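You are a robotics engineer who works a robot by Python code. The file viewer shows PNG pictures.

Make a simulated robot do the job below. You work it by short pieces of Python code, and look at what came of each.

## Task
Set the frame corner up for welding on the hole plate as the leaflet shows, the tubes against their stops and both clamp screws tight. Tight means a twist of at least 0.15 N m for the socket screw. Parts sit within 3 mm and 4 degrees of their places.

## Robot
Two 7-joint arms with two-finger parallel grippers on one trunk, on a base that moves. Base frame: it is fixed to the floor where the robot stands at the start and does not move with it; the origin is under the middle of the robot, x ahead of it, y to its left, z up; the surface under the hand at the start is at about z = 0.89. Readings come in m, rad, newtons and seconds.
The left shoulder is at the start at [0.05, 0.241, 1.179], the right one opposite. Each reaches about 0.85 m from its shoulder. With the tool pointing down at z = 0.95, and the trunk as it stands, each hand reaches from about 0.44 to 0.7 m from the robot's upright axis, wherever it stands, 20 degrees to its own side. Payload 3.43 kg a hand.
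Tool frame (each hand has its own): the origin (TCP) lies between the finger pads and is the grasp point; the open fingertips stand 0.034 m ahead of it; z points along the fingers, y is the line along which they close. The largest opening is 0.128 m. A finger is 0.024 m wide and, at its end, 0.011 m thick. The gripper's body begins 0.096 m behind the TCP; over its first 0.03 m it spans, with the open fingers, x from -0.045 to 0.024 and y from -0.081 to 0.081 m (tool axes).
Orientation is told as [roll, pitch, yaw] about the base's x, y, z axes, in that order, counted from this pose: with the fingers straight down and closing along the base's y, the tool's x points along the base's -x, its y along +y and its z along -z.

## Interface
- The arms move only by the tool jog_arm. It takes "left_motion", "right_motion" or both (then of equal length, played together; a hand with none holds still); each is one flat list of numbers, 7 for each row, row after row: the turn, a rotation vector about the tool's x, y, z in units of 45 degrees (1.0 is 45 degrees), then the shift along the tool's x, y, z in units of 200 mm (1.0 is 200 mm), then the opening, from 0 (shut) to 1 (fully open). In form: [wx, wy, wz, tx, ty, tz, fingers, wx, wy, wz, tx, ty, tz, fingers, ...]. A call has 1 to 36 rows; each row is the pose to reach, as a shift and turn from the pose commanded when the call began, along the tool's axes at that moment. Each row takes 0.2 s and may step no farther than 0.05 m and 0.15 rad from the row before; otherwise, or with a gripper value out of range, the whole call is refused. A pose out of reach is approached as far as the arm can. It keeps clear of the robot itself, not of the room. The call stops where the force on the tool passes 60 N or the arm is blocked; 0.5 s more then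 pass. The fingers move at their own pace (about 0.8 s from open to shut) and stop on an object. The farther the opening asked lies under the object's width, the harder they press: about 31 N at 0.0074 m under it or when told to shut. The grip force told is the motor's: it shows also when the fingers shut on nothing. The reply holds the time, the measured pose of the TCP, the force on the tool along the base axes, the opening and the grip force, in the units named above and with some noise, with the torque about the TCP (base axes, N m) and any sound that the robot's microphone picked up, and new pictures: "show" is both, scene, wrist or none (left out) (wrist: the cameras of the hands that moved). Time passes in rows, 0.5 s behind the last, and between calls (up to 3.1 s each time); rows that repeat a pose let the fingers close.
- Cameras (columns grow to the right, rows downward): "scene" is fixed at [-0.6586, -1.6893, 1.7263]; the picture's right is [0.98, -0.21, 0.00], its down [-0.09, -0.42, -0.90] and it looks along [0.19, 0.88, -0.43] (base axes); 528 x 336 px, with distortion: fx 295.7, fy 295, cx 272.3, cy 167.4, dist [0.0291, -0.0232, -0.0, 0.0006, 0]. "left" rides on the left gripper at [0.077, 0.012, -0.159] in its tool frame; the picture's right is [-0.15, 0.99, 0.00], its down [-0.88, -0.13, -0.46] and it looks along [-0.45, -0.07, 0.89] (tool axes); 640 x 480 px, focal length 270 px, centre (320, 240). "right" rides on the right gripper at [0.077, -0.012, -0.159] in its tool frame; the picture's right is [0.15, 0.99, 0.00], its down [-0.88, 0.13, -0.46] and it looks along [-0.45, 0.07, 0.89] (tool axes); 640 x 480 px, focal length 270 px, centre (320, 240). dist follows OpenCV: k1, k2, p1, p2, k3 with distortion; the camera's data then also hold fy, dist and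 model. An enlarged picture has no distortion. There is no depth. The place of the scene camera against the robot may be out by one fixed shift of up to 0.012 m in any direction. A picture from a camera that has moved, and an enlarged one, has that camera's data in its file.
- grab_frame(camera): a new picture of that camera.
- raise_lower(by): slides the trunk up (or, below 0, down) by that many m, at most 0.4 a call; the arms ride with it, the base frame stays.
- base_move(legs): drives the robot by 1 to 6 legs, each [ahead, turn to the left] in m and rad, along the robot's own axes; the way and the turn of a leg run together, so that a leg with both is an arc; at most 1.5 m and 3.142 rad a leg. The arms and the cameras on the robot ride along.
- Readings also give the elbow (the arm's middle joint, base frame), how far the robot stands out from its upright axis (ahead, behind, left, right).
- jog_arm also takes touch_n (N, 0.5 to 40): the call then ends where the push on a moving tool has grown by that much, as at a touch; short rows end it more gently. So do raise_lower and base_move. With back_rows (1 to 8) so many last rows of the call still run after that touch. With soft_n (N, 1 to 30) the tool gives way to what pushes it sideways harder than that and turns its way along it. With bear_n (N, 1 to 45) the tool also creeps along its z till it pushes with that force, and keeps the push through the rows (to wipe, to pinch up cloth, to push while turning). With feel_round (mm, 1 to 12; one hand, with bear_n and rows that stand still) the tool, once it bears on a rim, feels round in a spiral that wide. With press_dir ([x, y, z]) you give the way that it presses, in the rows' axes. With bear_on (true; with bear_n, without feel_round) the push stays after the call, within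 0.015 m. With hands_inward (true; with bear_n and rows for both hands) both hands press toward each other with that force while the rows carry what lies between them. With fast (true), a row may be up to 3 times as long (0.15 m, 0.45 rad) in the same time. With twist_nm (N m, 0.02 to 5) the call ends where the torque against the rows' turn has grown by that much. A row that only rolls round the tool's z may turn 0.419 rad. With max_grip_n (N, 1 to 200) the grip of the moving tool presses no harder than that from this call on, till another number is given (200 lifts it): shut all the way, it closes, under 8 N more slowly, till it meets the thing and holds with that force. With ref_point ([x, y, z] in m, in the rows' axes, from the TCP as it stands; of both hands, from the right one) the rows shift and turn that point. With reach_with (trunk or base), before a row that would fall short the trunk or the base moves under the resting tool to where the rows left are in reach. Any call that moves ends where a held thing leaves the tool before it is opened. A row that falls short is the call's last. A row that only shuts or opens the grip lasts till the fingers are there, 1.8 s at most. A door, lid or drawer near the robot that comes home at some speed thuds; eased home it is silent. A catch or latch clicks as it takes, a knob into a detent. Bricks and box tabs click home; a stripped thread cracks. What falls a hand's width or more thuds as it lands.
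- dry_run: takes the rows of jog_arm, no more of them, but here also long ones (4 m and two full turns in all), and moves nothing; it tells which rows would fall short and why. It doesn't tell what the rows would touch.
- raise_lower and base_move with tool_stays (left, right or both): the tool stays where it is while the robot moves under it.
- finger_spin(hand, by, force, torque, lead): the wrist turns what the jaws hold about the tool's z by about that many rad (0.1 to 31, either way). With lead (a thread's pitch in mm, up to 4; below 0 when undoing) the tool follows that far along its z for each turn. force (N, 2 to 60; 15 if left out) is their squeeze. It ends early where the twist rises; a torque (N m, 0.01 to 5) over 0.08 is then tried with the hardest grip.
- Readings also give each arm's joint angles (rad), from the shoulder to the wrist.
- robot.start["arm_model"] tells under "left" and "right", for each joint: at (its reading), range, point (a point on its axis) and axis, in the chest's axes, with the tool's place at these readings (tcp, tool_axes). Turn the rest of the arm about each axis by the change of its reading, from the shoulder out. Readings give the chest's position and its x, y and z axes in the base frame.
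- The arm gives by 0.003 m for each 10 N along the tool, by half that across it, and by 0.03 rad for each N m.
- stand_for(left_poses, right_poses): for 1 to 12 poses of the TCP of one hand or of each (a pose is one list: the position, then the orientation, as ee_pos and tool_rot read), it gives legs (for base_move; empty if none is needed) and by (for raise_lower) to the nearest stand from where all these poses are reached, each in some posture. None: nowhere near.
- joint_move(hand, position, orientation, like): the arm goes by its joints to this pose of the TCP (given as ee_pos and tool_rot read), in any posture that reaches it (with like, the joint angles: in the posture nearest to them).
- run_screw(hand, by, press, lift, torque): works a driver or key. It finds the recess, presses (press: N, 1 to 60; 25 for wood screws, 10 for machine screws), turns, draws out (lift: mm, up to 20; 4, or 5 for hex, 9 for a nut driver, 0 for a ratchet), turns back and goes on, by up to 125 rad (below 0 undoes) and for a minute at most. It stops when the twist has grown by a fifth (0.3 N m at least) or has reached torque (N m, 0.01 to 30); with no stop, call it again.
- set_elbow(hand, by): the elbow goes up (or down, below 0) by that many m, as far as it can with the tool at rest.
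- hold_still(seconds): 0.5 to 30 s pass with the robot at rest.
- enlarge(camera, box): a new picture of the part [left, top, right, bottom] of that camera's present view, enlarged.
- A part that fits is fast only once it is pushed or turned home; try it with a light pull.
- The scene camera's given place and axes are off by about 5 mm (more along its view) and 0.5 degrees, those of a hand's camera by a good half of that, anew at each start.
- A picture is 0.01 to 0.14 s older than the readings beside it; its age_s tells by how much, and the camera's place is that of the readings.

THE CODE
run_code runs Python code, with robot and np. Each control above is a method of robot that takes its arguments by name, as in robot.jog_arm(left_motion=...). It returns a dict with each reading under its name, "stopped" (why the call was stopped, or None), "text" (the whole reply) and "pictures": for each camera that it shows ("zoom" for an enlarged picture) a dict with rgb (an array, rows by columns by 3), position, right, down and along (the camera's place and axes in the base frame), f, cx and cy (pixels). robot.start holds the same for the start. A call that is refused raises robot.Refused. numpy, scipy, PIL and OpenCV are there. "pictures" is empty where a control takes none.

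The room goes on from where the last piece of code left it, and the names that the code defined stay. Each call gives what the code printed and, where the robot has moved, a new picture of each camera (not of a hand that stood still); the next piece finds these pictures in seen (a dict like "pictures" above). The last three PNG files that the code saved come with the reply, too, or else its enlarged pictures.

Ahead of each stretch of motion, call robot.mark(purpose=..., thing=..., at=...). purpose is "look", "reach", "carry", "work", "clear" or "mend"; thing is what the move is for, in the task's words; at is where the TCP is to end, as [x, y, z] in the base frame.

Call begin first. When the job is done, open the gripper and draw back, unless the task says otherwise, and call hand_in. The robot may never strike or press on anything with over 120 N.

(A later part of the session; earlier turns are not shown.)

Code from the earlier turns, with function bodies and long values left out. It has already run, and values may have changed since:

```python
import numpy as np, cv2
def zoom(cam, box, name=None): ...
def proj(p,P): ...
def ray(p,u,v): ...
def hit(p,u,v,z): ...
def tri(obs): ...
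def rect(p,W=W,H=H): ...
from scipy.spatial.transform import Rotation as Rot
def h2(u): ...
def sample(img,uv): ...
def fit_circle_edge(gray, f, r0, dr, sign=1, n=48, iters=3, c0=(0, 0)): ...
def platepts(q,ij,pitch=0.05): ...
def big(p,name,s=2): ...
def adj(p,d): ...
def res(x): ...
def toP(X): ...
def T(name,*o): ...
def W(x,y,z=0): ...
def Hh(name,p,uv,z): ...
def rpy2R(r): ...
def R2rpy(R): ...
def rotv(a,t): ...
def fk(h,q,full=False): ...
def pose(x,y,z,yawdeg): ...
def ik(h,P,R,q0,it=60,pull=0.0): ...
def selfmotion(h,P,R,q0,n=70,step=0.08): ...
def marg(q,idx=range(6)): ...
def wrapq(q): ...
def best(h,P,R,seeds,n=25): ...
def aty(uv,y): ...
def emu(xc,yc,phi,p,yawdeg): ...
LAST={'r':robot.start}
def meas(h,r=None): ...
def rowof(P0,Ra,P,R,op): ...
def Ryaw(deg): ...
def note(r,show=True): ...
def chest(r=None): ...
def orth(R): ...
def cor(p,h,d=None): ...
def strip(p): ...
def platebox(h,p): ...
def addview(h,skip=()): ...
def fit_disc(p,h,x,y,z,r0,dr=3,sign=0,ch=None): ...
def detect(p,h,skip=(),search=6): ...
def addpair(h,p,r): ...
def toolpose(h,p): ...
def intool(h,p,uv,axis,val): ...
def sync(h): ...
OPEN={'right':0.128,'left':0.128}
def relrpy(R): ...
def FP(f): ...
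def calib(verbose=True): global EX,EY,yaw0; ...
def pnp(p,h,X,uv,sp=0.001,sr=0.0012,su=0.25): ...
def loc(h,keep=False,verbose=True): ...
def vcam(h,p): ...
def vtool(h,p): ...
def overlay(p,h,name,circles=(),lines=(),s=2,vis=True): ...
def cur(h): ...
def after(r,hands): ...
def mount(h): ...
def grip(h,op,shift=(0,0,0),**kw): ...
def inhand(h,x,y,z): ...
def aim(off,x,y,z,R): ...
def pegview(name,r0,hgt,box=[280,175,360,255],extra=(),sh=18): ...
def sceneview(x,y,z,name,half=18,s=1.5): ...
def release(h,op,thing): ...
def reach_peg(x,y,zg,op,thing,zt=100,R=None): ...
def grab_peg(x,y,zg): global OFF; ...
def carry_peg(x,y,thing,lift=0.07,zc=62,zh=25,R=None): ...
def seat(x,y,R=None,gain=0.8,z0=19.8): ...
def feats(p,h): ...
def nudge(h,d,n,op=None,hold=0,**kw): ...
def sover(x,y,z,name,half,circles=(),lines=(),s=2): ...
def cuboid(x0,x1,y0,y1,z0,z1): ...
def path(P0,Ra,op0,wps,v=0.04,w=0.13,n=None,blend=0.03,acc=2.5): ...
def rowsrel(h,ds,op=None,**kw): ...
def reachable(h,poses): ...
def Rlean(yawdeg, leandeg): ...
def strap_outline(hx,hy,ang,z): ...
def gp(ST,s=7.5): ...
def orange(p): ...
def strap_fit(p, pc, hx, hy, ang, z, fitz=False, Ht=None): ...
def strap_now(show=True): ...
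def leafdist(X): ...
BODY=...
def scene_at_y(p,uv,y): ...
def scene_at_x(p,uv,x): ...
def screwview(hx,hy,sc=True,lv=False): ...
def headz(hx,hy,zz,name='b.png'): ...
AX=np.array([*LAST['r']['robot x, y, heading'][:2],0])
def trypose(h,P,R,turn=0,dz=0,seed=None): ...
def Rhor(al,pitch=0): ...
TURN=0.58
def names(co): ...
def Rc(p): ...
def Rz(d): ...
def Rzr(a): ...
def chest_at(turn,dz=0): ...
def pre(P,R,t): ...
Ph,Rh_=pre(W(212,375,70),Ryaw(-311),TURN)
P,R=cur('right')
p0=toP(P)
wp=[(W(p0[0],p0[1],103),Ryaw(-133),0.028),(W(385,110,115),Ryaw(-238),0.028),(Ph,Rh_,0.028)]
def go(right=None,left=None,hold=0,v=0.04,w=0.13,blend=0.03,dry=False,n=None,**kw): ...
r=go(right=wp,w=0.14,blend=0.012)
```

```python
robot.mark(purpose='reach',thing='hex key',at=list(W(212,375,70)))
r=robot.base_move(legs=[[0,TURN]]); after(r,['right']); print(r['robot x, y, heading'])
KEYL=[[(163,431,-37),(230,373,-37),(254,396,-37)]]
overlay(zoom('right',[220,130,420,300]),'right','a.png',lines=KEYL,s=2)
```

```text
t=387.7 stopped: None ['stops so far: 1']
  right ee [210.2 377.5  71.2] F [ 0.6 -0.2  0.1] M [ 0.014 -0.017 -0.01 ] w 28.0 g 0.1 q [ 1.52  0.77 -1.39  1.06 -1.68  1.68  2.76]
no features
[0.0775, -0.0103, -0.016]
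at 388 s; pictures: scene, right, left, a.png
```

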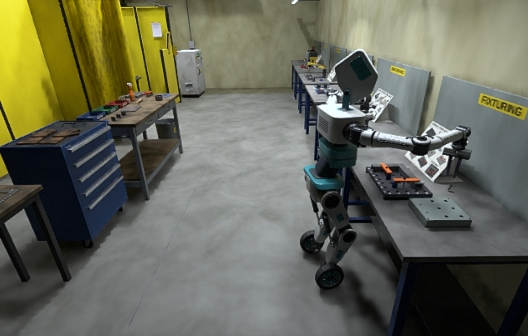

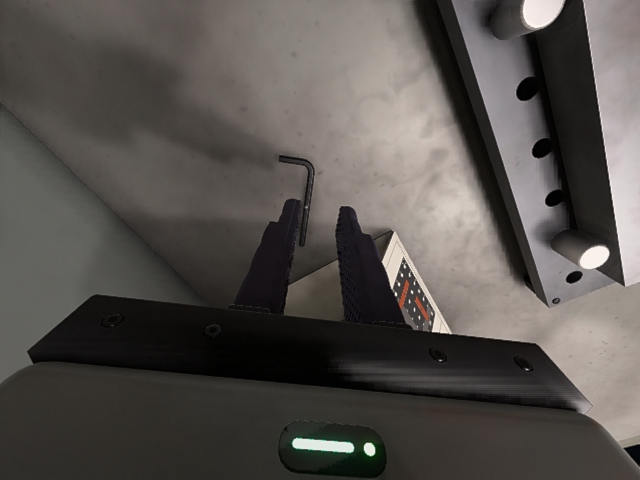

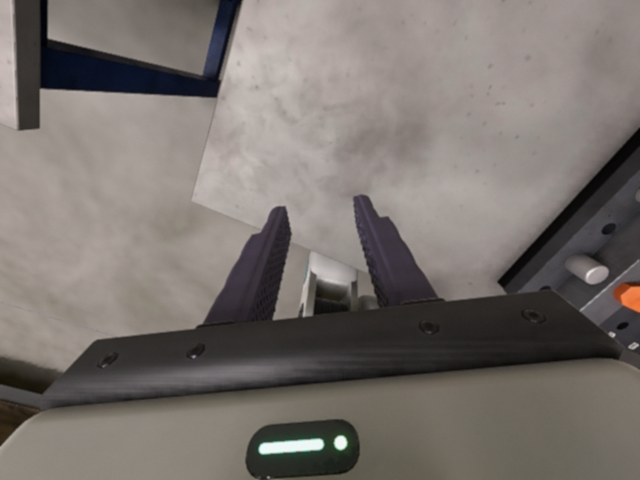

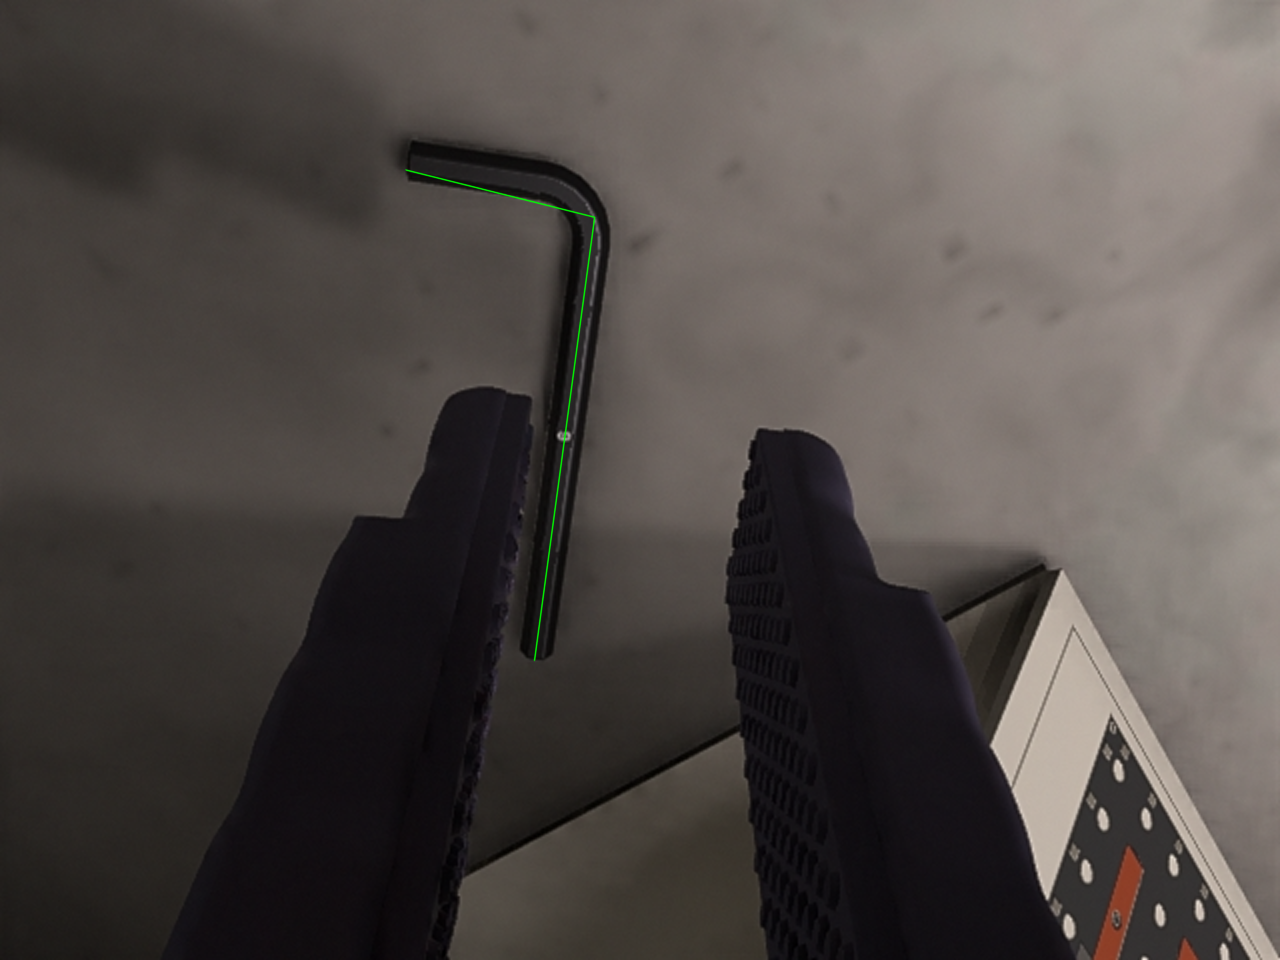

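```python
zk=zoom('right',[220,130,420,300]); pc=vcam('right',zk)
def onz(pc,uv,z):
    d=pc['along']+pc['right']*(uv[0]-pc['cx'])/pc['f']+pc['down']*(uv[1]-pc['cy'])/pc['f']
    a=toP(pc['position']); zz=W(0,0,z)[2]; t=(zz-pc['position'][2])/d[2]; return toP(pc['position']+t*d)
for nm,uv in dict(end=(537,653),l1=(587.5,250),l1a=(568,250),l1b=(608,250),tip=(409,160),s1=(540,177),six=(564,436)).items():
    print(nm,onz(pc,((uv[0]+.5)/2-.5,(uv[1]+.5)/2-.5),-37))
big(zoom('right',[270,140,330,190]),'b.png')
```

```text
end [164.  429.6 -37. ]
l1 [225.8 377.1 -37. ]
l1a [227.6 380.  -37. ]
l1b [223.9 374.1 -37. ]
tip [254.9 394.5 -37. ]
s1 [240.6 377.2 -37. ]
six [199.3 399.7 -37. ]
at 388 s; pictures: b.png
```

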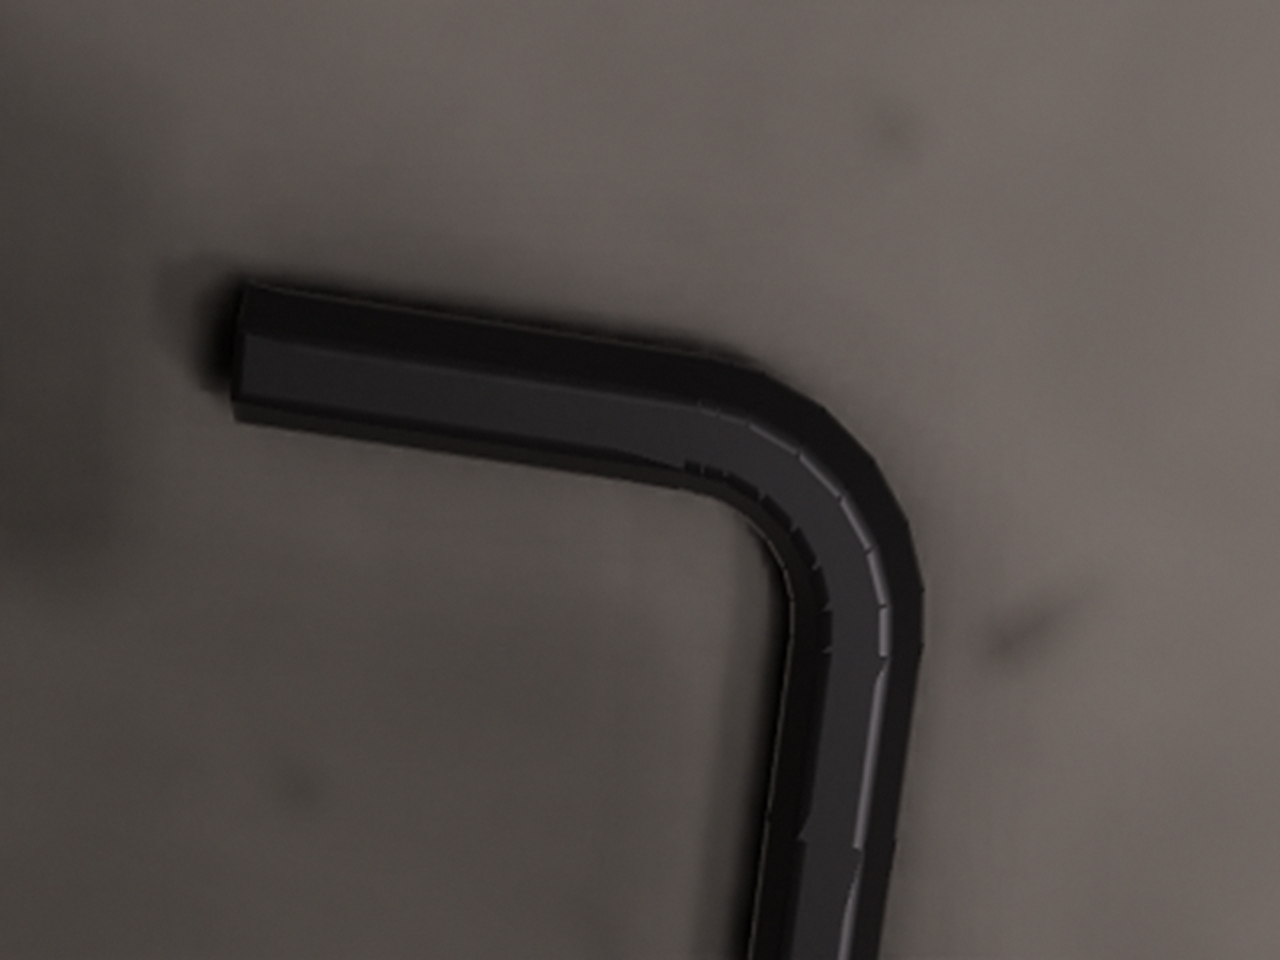

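```python
KC=np.array([234.1,370.0]); KA=139.65; KL=np.array([np.cos(np.radians(KA)),np.sin(np.radians(KA))]); KS=np.array([KL[1],-KL[0]])
KG=KC+52*KL; RK=Ryaw(KA-90); print(KG,KS)
print('leaf',min(leafdist(W(*KG,-11)+RK@b) for b in BODY))
KEYL=[[(*(KC+92.5*KL),-37),(*KC,-37),(*(KC+32*KS),-37)]]
wp=[(W(*KG,20),RK,0.028),(W(*KG,1),RK,0.028)]
print(go(right=wp,v=0.03,dry=True))
robot.mark(purpose='reach',thing='hex key',at=list(W(*KG,-11)))
r=go(right=wp,v=0.03,blend=0.015)
P,R=cur('right'); print(toP(P),relrpy(R))
zk=zoom('right',[220,100,420,290]); overlay(zk,'right','a.png',lines=KEYL,s=2)
sover(*KG,-25,'b.png',16,[],KEYL)
```

```text
[194.47061234 403.66766451] [0.64745509 0.76210361]
leaf 29.21863612475372
every row is in reach
t=389.2 stopped: None ['stops so far: 1']
  right ee [195.2 403.4   1.3] F [-0.7  1.1  0.8] M [-0.004 -0.031  0.01 ] w 28.0 g 0.1 q [ 1.42  0.63 -1.41  0.84 -1.71  1.54  2.66]
no features
[195.  403.2   0.8] [-0.19  0.09 49.9 ]
at 389 s; pictures: scene, right, a.png, b.png
```

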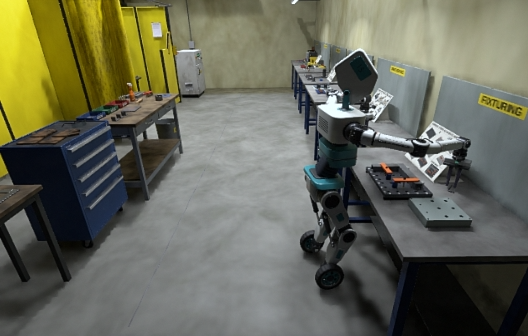

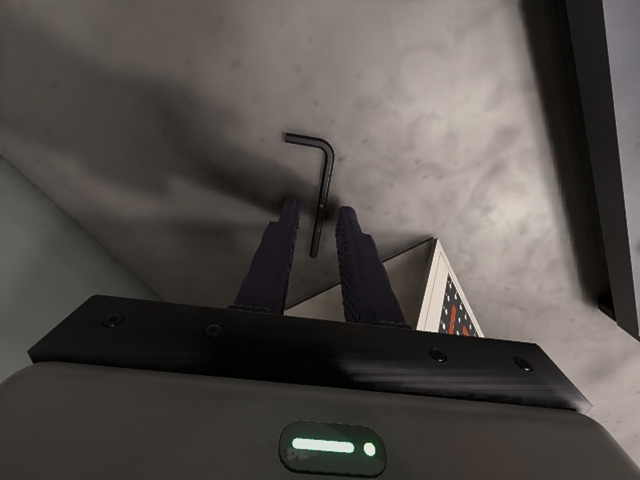

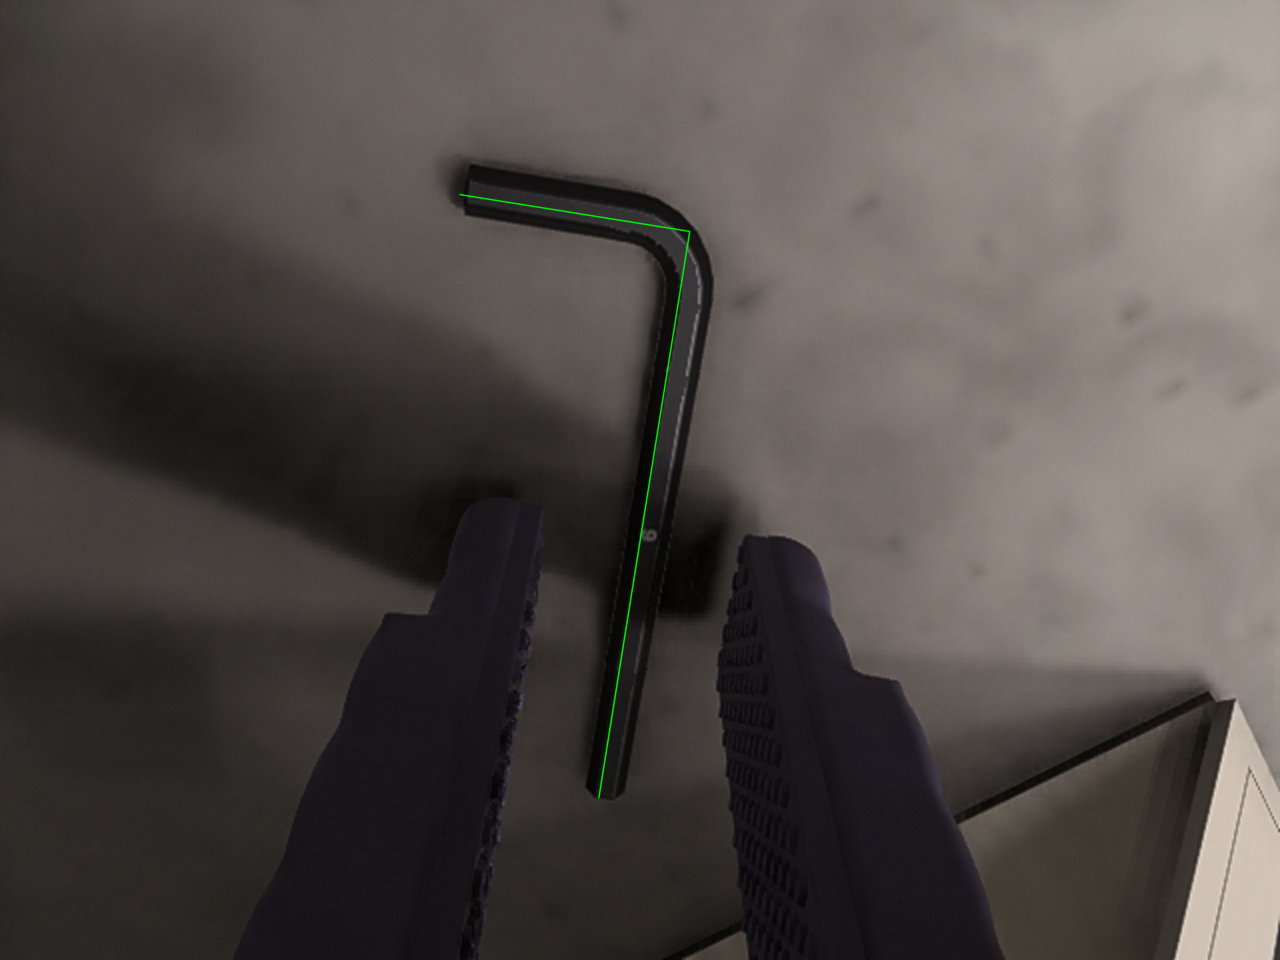

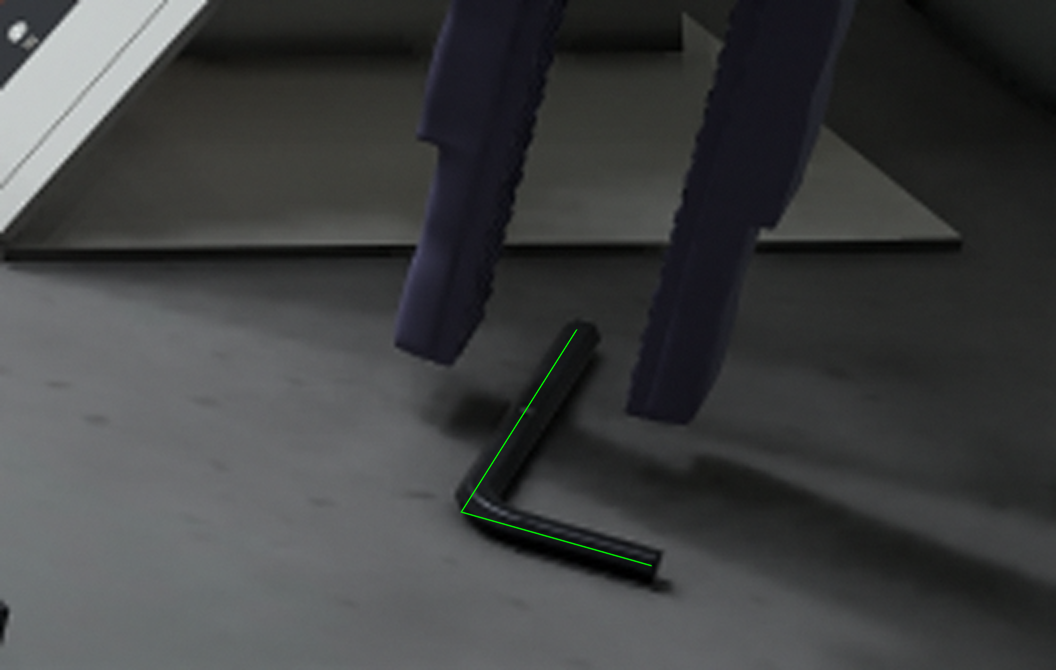

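```python
s=-0.9*KS
r=rowsrel('right',[(*(0.5*s),-4),(*s,-8),(*s,-10.5),(*s,-11.7),(*s,-12.5),(*s,-13.3),(*s,-14.1),(*s,-14.9)],touch_n=2.5)
P,R=cur('right'); print(toP(P),relrpy(R))
zk=zoom('right',[220,100,420,290]); overlay(zk,'right','a.png',lines=KEYL,s=2)
sover(*KG,-25,'b.png',16,[],KEYL)
```

```text
t=391.7 stopped: stopped in row 8 (right hand): the force on the tool changed by as much as was asked; the commanded pose now lies on the row's line, as far along as the tool got ['stops so far: 1', "stopped in row 8 (right hand): the force on the tool changed by as much as was asked; the commanded pose now lies on the row's line, as far along as the tool got"]
  right ee [194.4 404.  -10.4] F [-0.5  0.5  0.7] M [0.   0.   0.02] w 28.0 g 0.1 q [ 1.4   0.63 -1.42  0.84 -1.71  1.52  2.67]
no features
[193.6 401.6 -11.1] [-0.13  0.1  49.79]
at 392 s; pictures: scene, right, a.png, b.png
```

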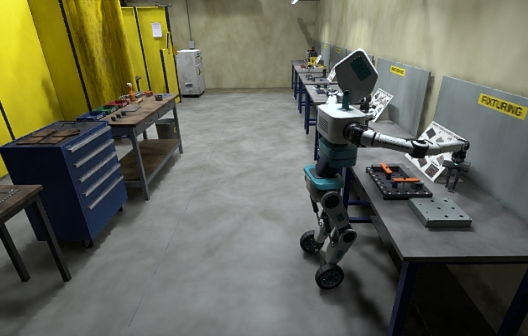

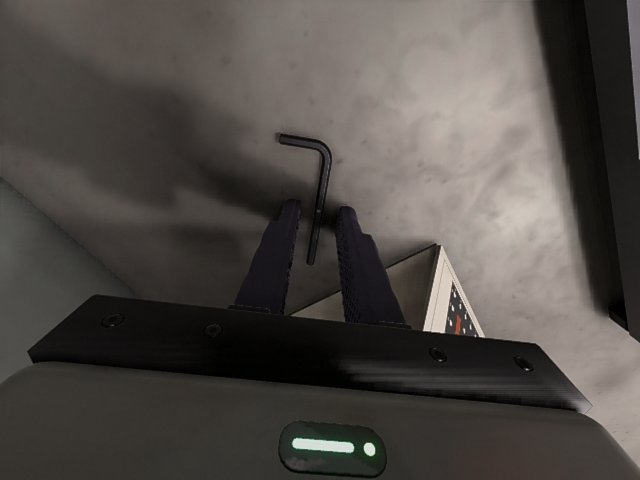

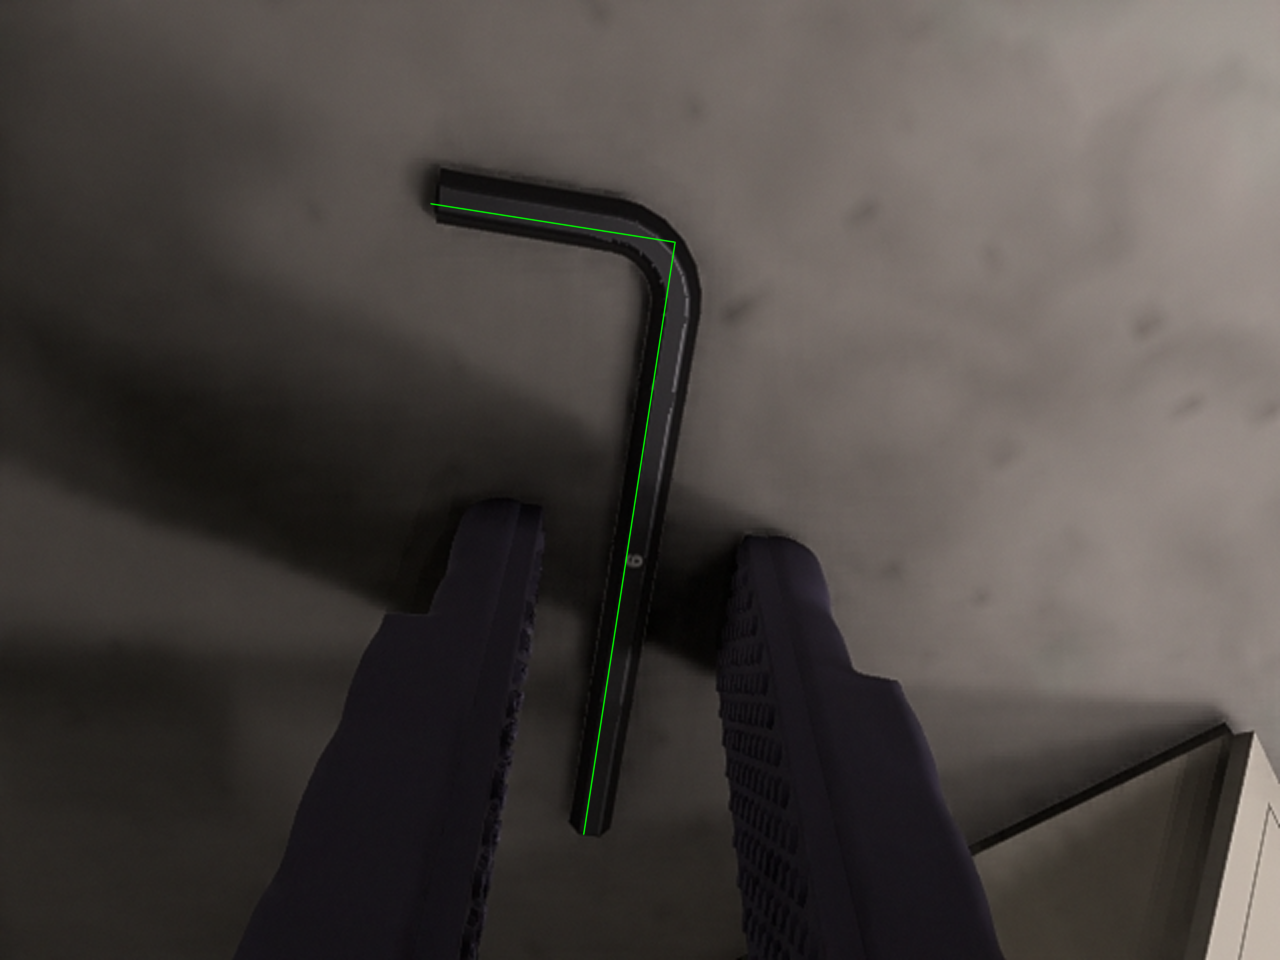

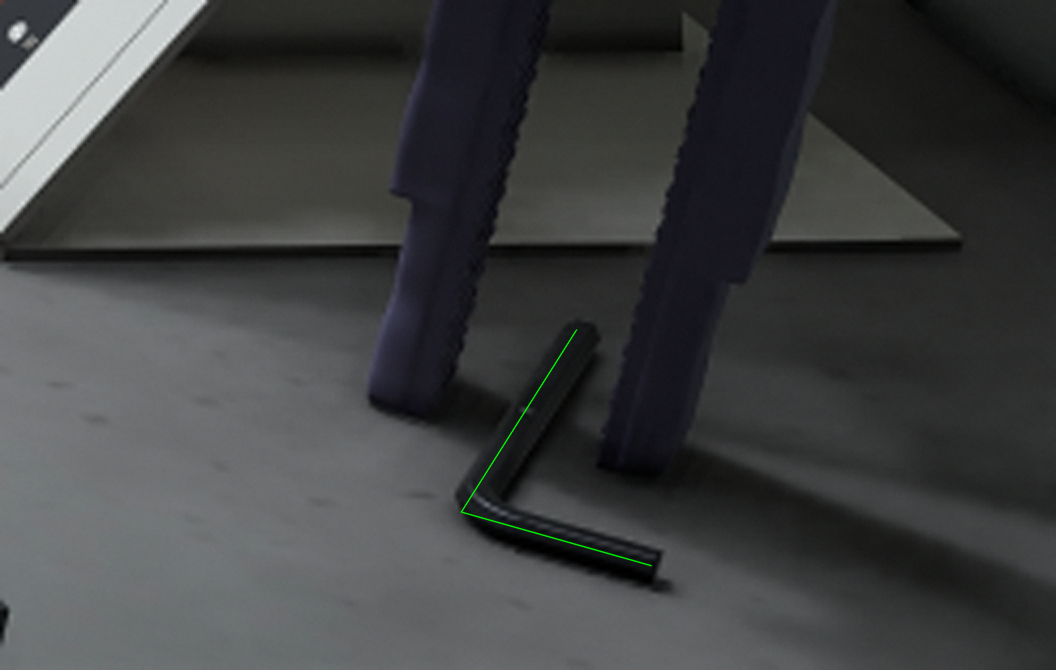

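```python
r=grip('right',0.0,max_grip_n=18)
P,R=cur('right'); print(toP(P),relrpy(R)); KPICK=(P.copy(),R.copy())
zk=zoom('right',[220,100,420,290]); overlay(zk,'right','a.png',lines=KEYL,s=2)
sover(*KG,-25,'b.png',16,[],KEYL)
```

```text
t=393.6 stopped: None ['stops so far: 1']
  right ee [195.  403.8 -10.4] F [ 0.4 -0.4  0.1] M [ 0.012 -0.008  0.01 ] w 6.3 g 19.4 q [ 1.4   0.63 -1.42  0.84 -1.71  1.52  2.67]
no features
[194.1 401.4 -11.1] [-0.13  0.11 49.8 ]
at 394 s; pictures: scene, right, a.png, b.png
```

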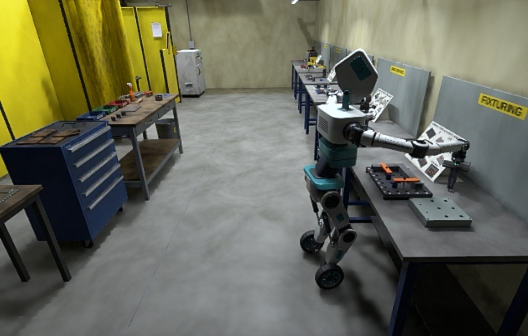

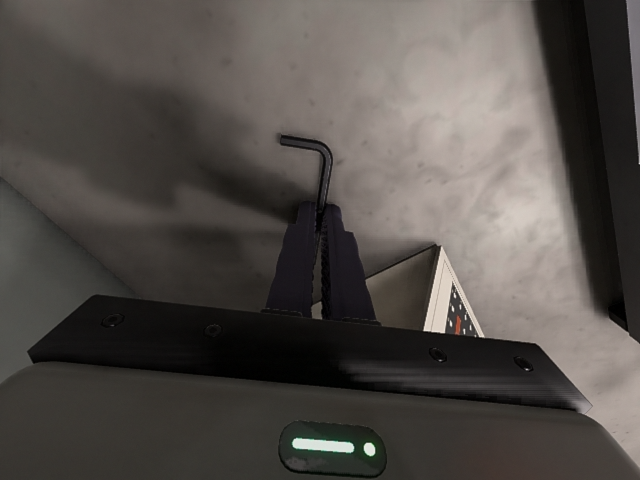

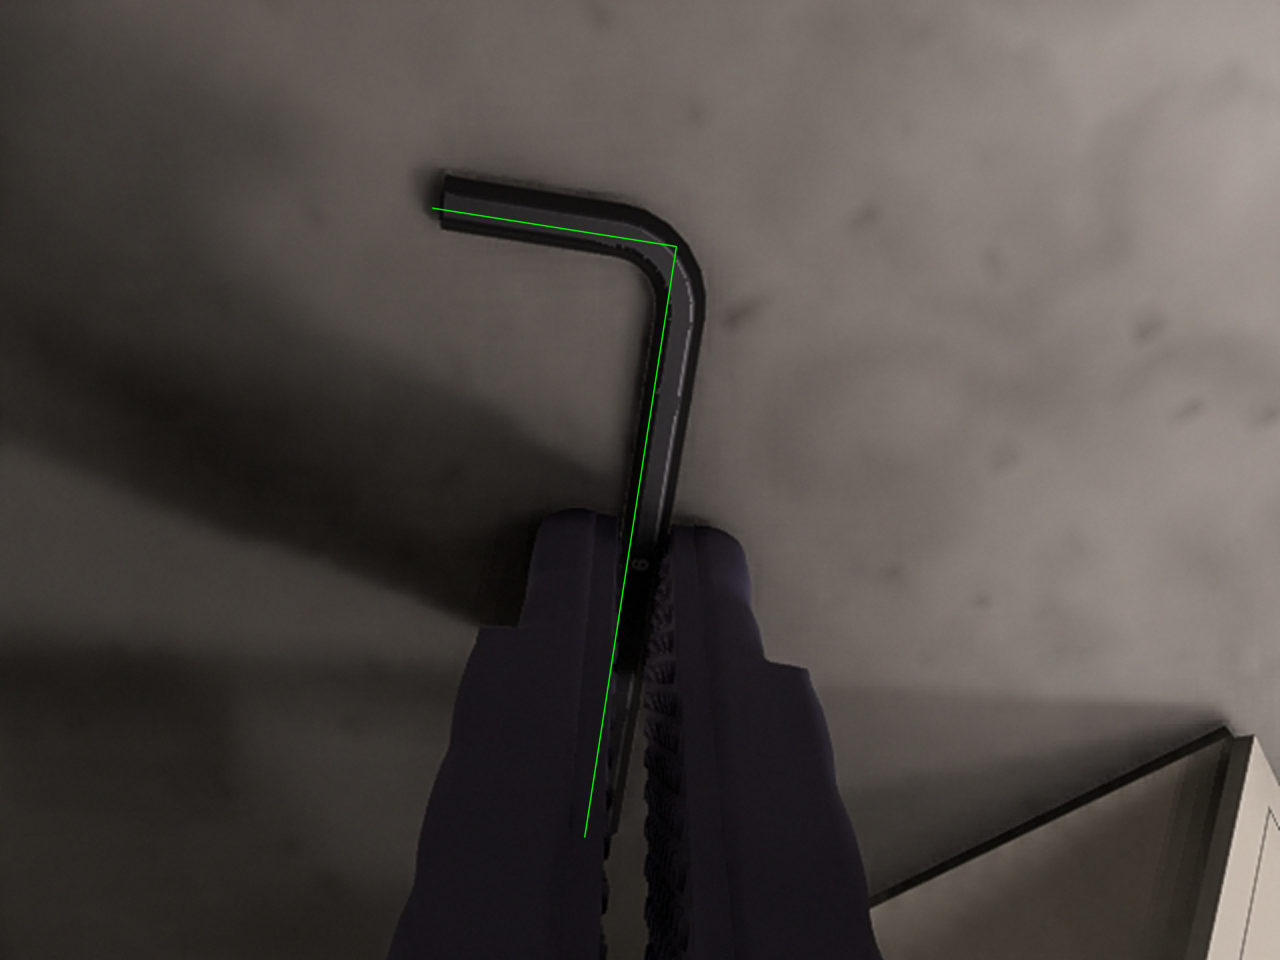

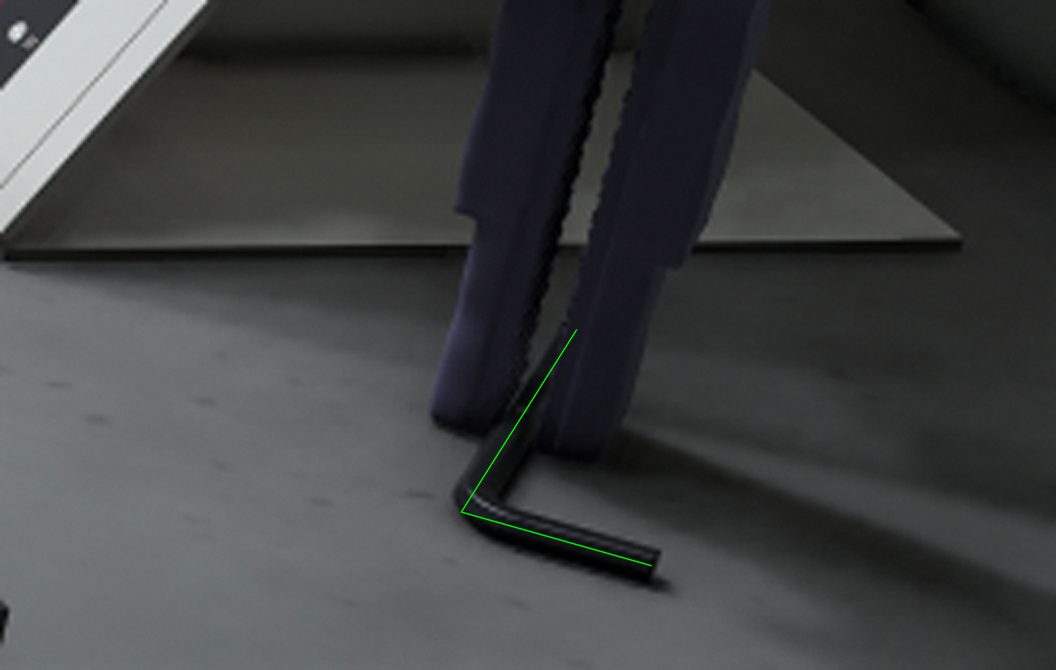

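```python
zk0=zk; P,R=cur('right'); p0=toP(P)
robot.mark(purpose='carry',thing='hex key',at=list(W(208,378,70)))
wp=[(W(p0[0],p0[1],20),R,0.0),(W(208,378,70),R,0.0)]
r=go(right=wp,v=0.015,blend=0.015)
zk=zoom('right',[220,100,420,290]); big(zk,'a.png')
sover(208,378,45,'b.png',16)
```

```text
t=395.8 stopped: None ['stops so far: 1']
  right ee [208.1 380.   70.8] F [ 0.1  0.1 -0.5] M [ 0.006 -0.029  0.03 ] w 6.3 g 19.1 q [ 1.51  0.76 -1.38  1.05 -1.68  1.68  2.75]
  loc right 1 feat, maxres 0.01 P [207.4 379.7  69. ] rpy [-0.1   0.05 49.88] dv [ 0.3  0.3 -0.1 -0.1  0.1  0.1]
at 396 s; pictures: scene, right, a.png, b.png
```

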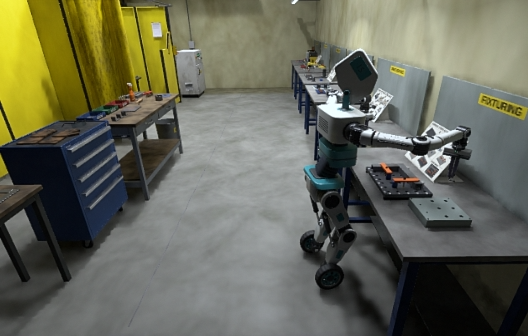

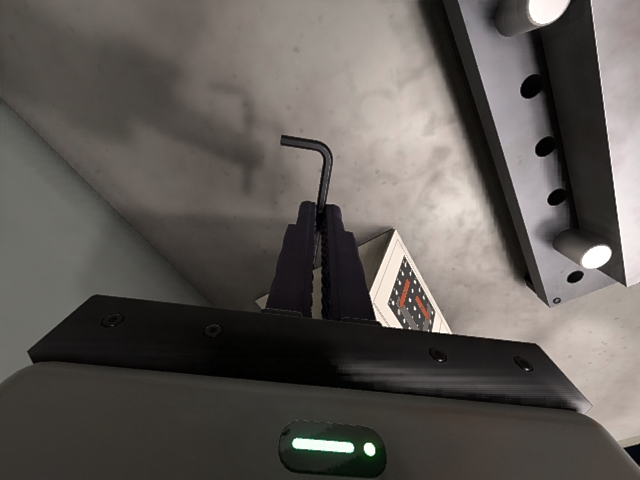

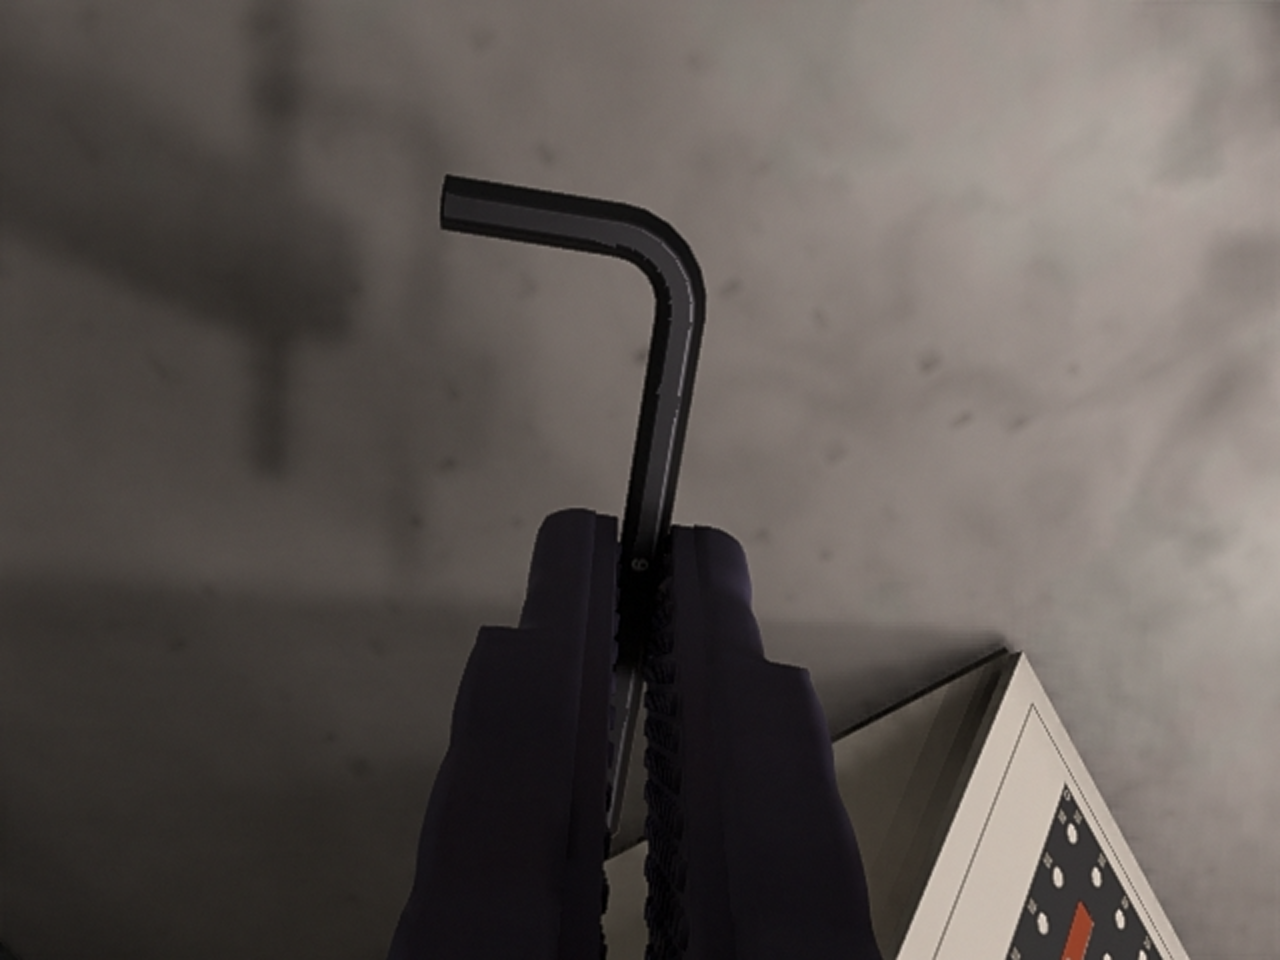

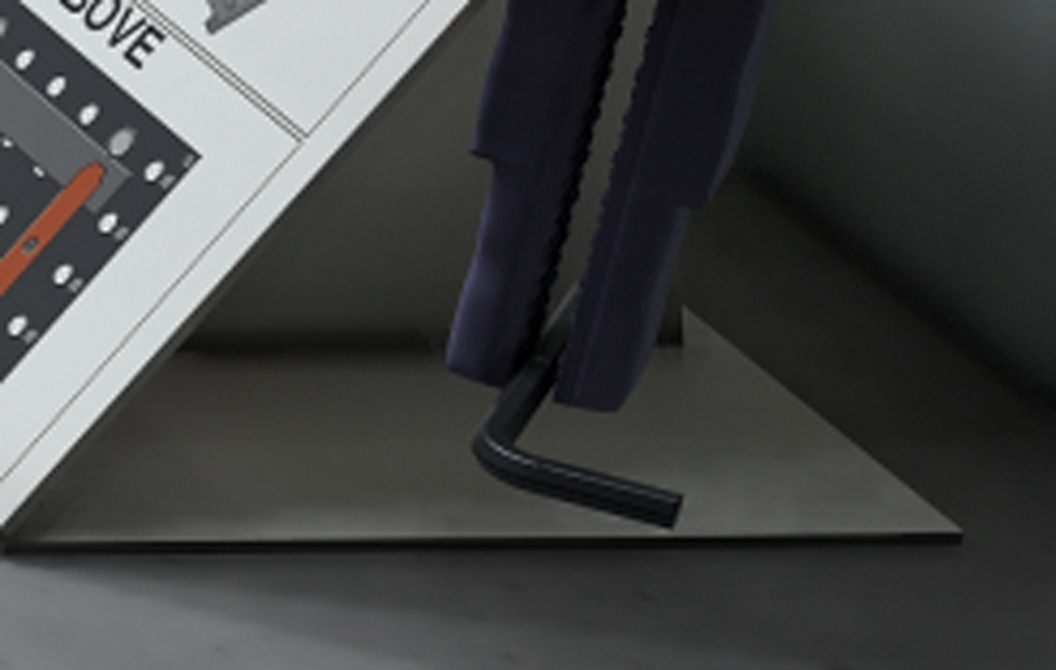

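```python
robot.mark(purpose='carry',thing='hex key',at=list(W(520,130,70)))
r=robot.base_move(legs=[[0,-0.575]]); after(r,['right','left']); print(r['robot x, y, heading'])
zk=zoom('right',[220,100,420,290]); big(zk,'a.png')
```

```text
t=398.2 stopped: None ['stops so far: 1']
  right ee [515.8 135.6  71.4] F [-1.2  0.3 -0.4] M [-0.033 -0.038 -0.03 ] w 6.3 g 19.2 q [ 1.51  0.76 -1.38  1.06 -1.68  1.68  2.75]
  loc right 6 feat, maxres 0.23 P [515.8 136.6  70.2] rpy [-0.11  0.08 16.91] dv [-0.4  0.2 -0.7 -0.8 -0.2  1.2]
  left ee [-143.1  120.5  135.2] F [-0.3 -0.8 -0.5] M [0.017 0.014 0.02 ] w 47.9 g 0.1 q [ 1.91  1.08 -1.6   2.31 -1.28  1.66  1.63]
  loc left 2 feat, maxres 0.14 P [-144.5  120.4  135.6] rpy [-1.000e-02  2.700e-01 -1.794e+02] dv [-0.3 -0.  -1.1  0.5 -0.3  0.6]
[0.0811, -0.009, -0.585]
at 398 s; pictures: scene, right, left, a.png
```

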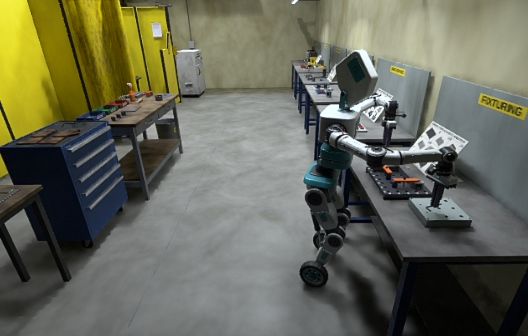

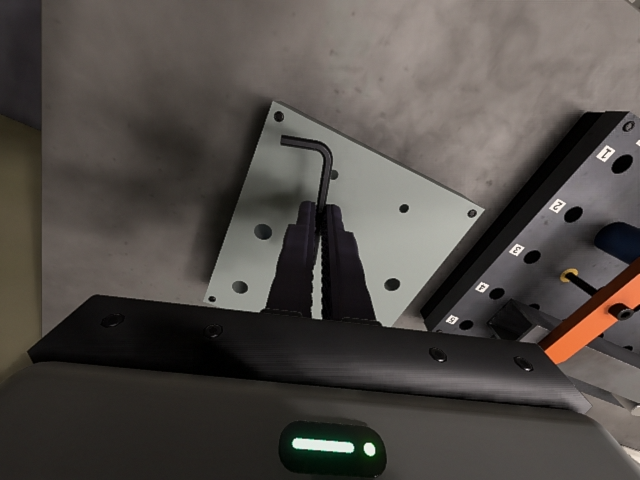

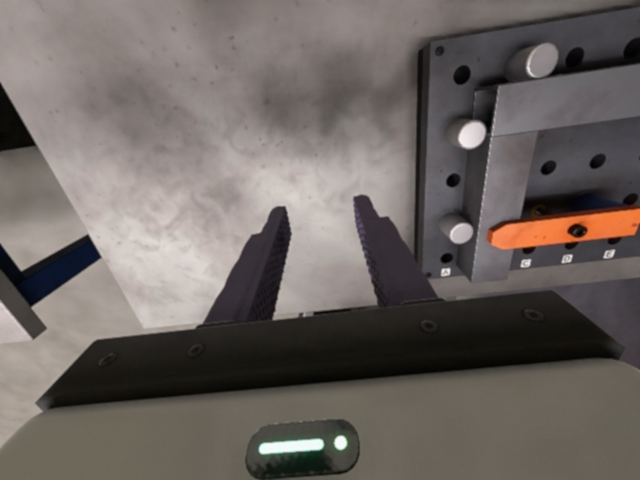

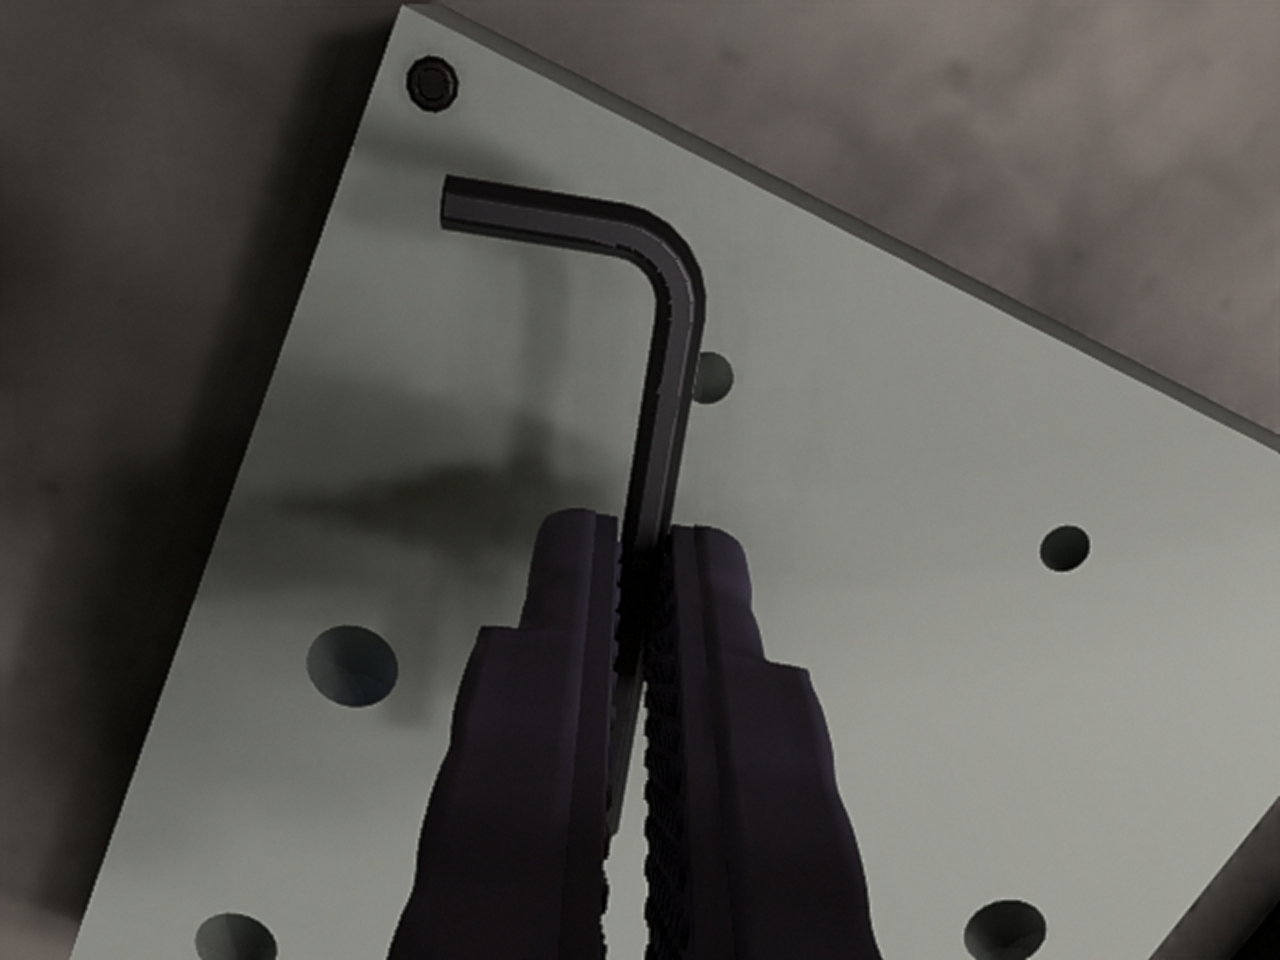

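```python
for nm,uv in dict(l1=(679,310),l2=(647,530),tip=(444,203),s1=(600,227)).items(): print(nm,(intool('right',zk,h2(uv),2,0.0255)*1000).round(1))
def Rp(psi,th): return Ryaw(psi)@rotv(np.array([0,1.,0]),np.radians(th))
AL=150; HK=np.array([175,130.])
RH=Rp(AL+90,90); PH=W(*HK,140)-RH@np.array([0,0,0.0255]); print(toP(PH))
wr=[(W(470,120,115),Rp(110,3),0.0),(W(345,130,132),Rp(185,35),0.0),(PH,RH,0.0)]
wl=[(W(10,125,228),Ryaw(165),0.036),(W(*HK,240),Ryaw(AL),0.028)]
pr=path(*cur('right'),0,wr,0.04,0.135,blend=0.06); pl=path(*cur('left'),0.048,wl,0.04,0.135,n=len(pr),blend=0.06); print(len(pr))
from scipy.spatial.distance import cdist
B_=np.array(BODY); print((B_.min(0)*1000).round(),(B_.max(0)*1000).round())
KEYP=np.array([[x_/1000,0,0.0255] for x_ in range(-42,54,5)]+[[0.051,-y_/1000,0.0255] for y_ in range(0,33,5)])
print([int(1000*cdist(a[0]+np.vstack([B_,KEYP])@a[1].T,b[0]+B_@b[1].T).min()) for a,b in zip(pr,pl)])
print([int(min(toP(a[0]+a[1]@q_)[2] for q_ in np.vstack([B_,KEYP]))) for a in pr])
print(go(right=wr,left=wl,w=0.135,blend=0.06,dry=True))
print(reachable('left',[(W(0,100,170),Ryaw(170)),(W(250,100,160),Ryaw(170)),(W(250,100,140),Ryaw(170)),(W(250,100,140),Ryaw(90))]))
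```

```text
l1 [42.8 -0.1 25.5]
l2 [11.6  0.3 25.5]
tip [ 51.7 -32.2  25.5]
s1 [ 51.7 -11.9  25.5]
[197.1 117.2 140. ]
37
[ -54.  -66. -280.] [100.  66.  30.]
[521, 516, 508, 500, 491, 483, 469, 452, 434, 417, 400, 383, 364, 340, 313, 286, 260, 235, 213, 196, 179, 160, 147, 133, 122, 115, 96, 75, 54, 38, 30, 33, 36, 41, 45, 48, 48]
[40, 43, 46, 49, 53, 57, 60, 64, 67, 70, 73, 76, 78, 81, 83, 84, 85, 86, 85, 85, 85, 85, 85, 85, 85, 85, 85, 86, 87, 88, 90, 92, 94, 95, 91, 86, 85]
Traceback (most recent call last):
  File "code123", line 13, in <module>
    print(go(right=wr,left=wl,w=0.135,blend=0.06,dry=True))
          ~~^^^^^^^^^^^^^^^^^^^^^^^^^^^^^^^^^^^^^^^^^^^^^^
  File "code114", line 16, in go
    if dry: return robot.dry_run(**args)['text']
                   ~~~~~~~~~~~~~^^^^^^^^
Refused: motion must be a list of 7 to 252 entries
at 398 s; pictures: none, as the robot has not moved
```

```python
wr=[(W(480,125,118),Rp(105,8),0.0),(W(375,135,138),Rp(180,52),0.0),(PH,RH,0.0)]
wl=[(W(10,125,228),Ryaw(165),0.036),(W(*HK,240),Ryaw(AL),0.028)]
pr=path(*cur('right'),0,wr,0.04,0.143,blend=0.06); pl=path(*cur('left'),0.048,wl,0.04,0.143,n=len(pr),blend=0.06); print(len(pr))
print([int(1000*cdist(a[0]+np.vstack([B_,KEYP])@a[1].T,b[0]+B_@b[1].T).min()) for a,b in zip(pr,pl)])
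print([int(min(toP(a[0]+a[1]@q_)[2] for q_ in np.vstack([B_,KEYP]))) for a in pr])
print(go(right=wr,left=wl,w=0.143,blend=0.06,dry=True))
print(reachable('left',[(W(0,100,170),Ryaw(170)),(W(250,100,160),Ryaw(170)),(W(250,100,140),Ryaw(170)),(W(250,100,140),Ryaw(90))]))
c_,Rq=chest(); q=np.array(LAST['r']['right_joint angles'])
for k,(P_,R_,o) in enumerate(pr):
    q,e=ik('right',Rq.T@(P_-c_),Rq.T@R_,q)
    if k%4==3 or k==len(pr)-1: print(k,q.round(2),toP(c_+Rq@fk('right',q,True)[2][3]))
```

```text
34
[521, 514, 505, 495, 485, 469, 450, 429, 408, 388, 368, 347, 317, 290, 265, 247, 231, 215, 203, 189, 180, 165, 150, 136, 110, 82, 53, 30, 24, 30, 36, 43, 47, 48]
[40, 43, 47, 51, 55, 59, 63, 67, 71, 75, 78, 82, 84, 85, 85, 85, 85, 85, 85, 85, 86, 86, 87, 89, 89, 90, 91, 92, 94, 95, 95, 89, 86, 85]
every row is in reach
every row is in reach
3 [ 1.54  0.77 -1.4   1.13 -1.7   1.7   2.42] [ 468.4 -160.7  283.4]
7 [ 1.58  0.8  -1.42  1.25 -1.71  1.73  1.94] [ 471.9 -167.5  292. ]
11 [ 1.61  0.83 -1.44  1.38 -1.72  1.72  1.46] [ 475.9 -176.4  298.4]
15 [ 1.59  1.02 -1.42  1.84 -1.89  1.47  1.27] [ 495.9 -234.1  293. ]
19 [ 1.51  1.21 -1.43  2.13 -2.08  1.11  0.98] [ 503.9 -292.1  282.5]
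23 [ 1.4   1.37 -1.49  2.21 -2.04  0.55  0.53] [ 501.8 -342.6  275.8]
27 [ 0.96  1.31 -1.22  2.07 -0.55  0.34 -1.24] [ 498.7 -334.9  236.8]
31 [ 0.76  1.09 -1.03  1.88 -0.33  0.68 -1.67] [ 484.3 -295.4  178.5]
33 [ 0.75  1.06 -1.02  1.86 -0.32  0.72 -1.69] [ 481.5 -288.8  172. ]
at 398 s; pictures: scene
```

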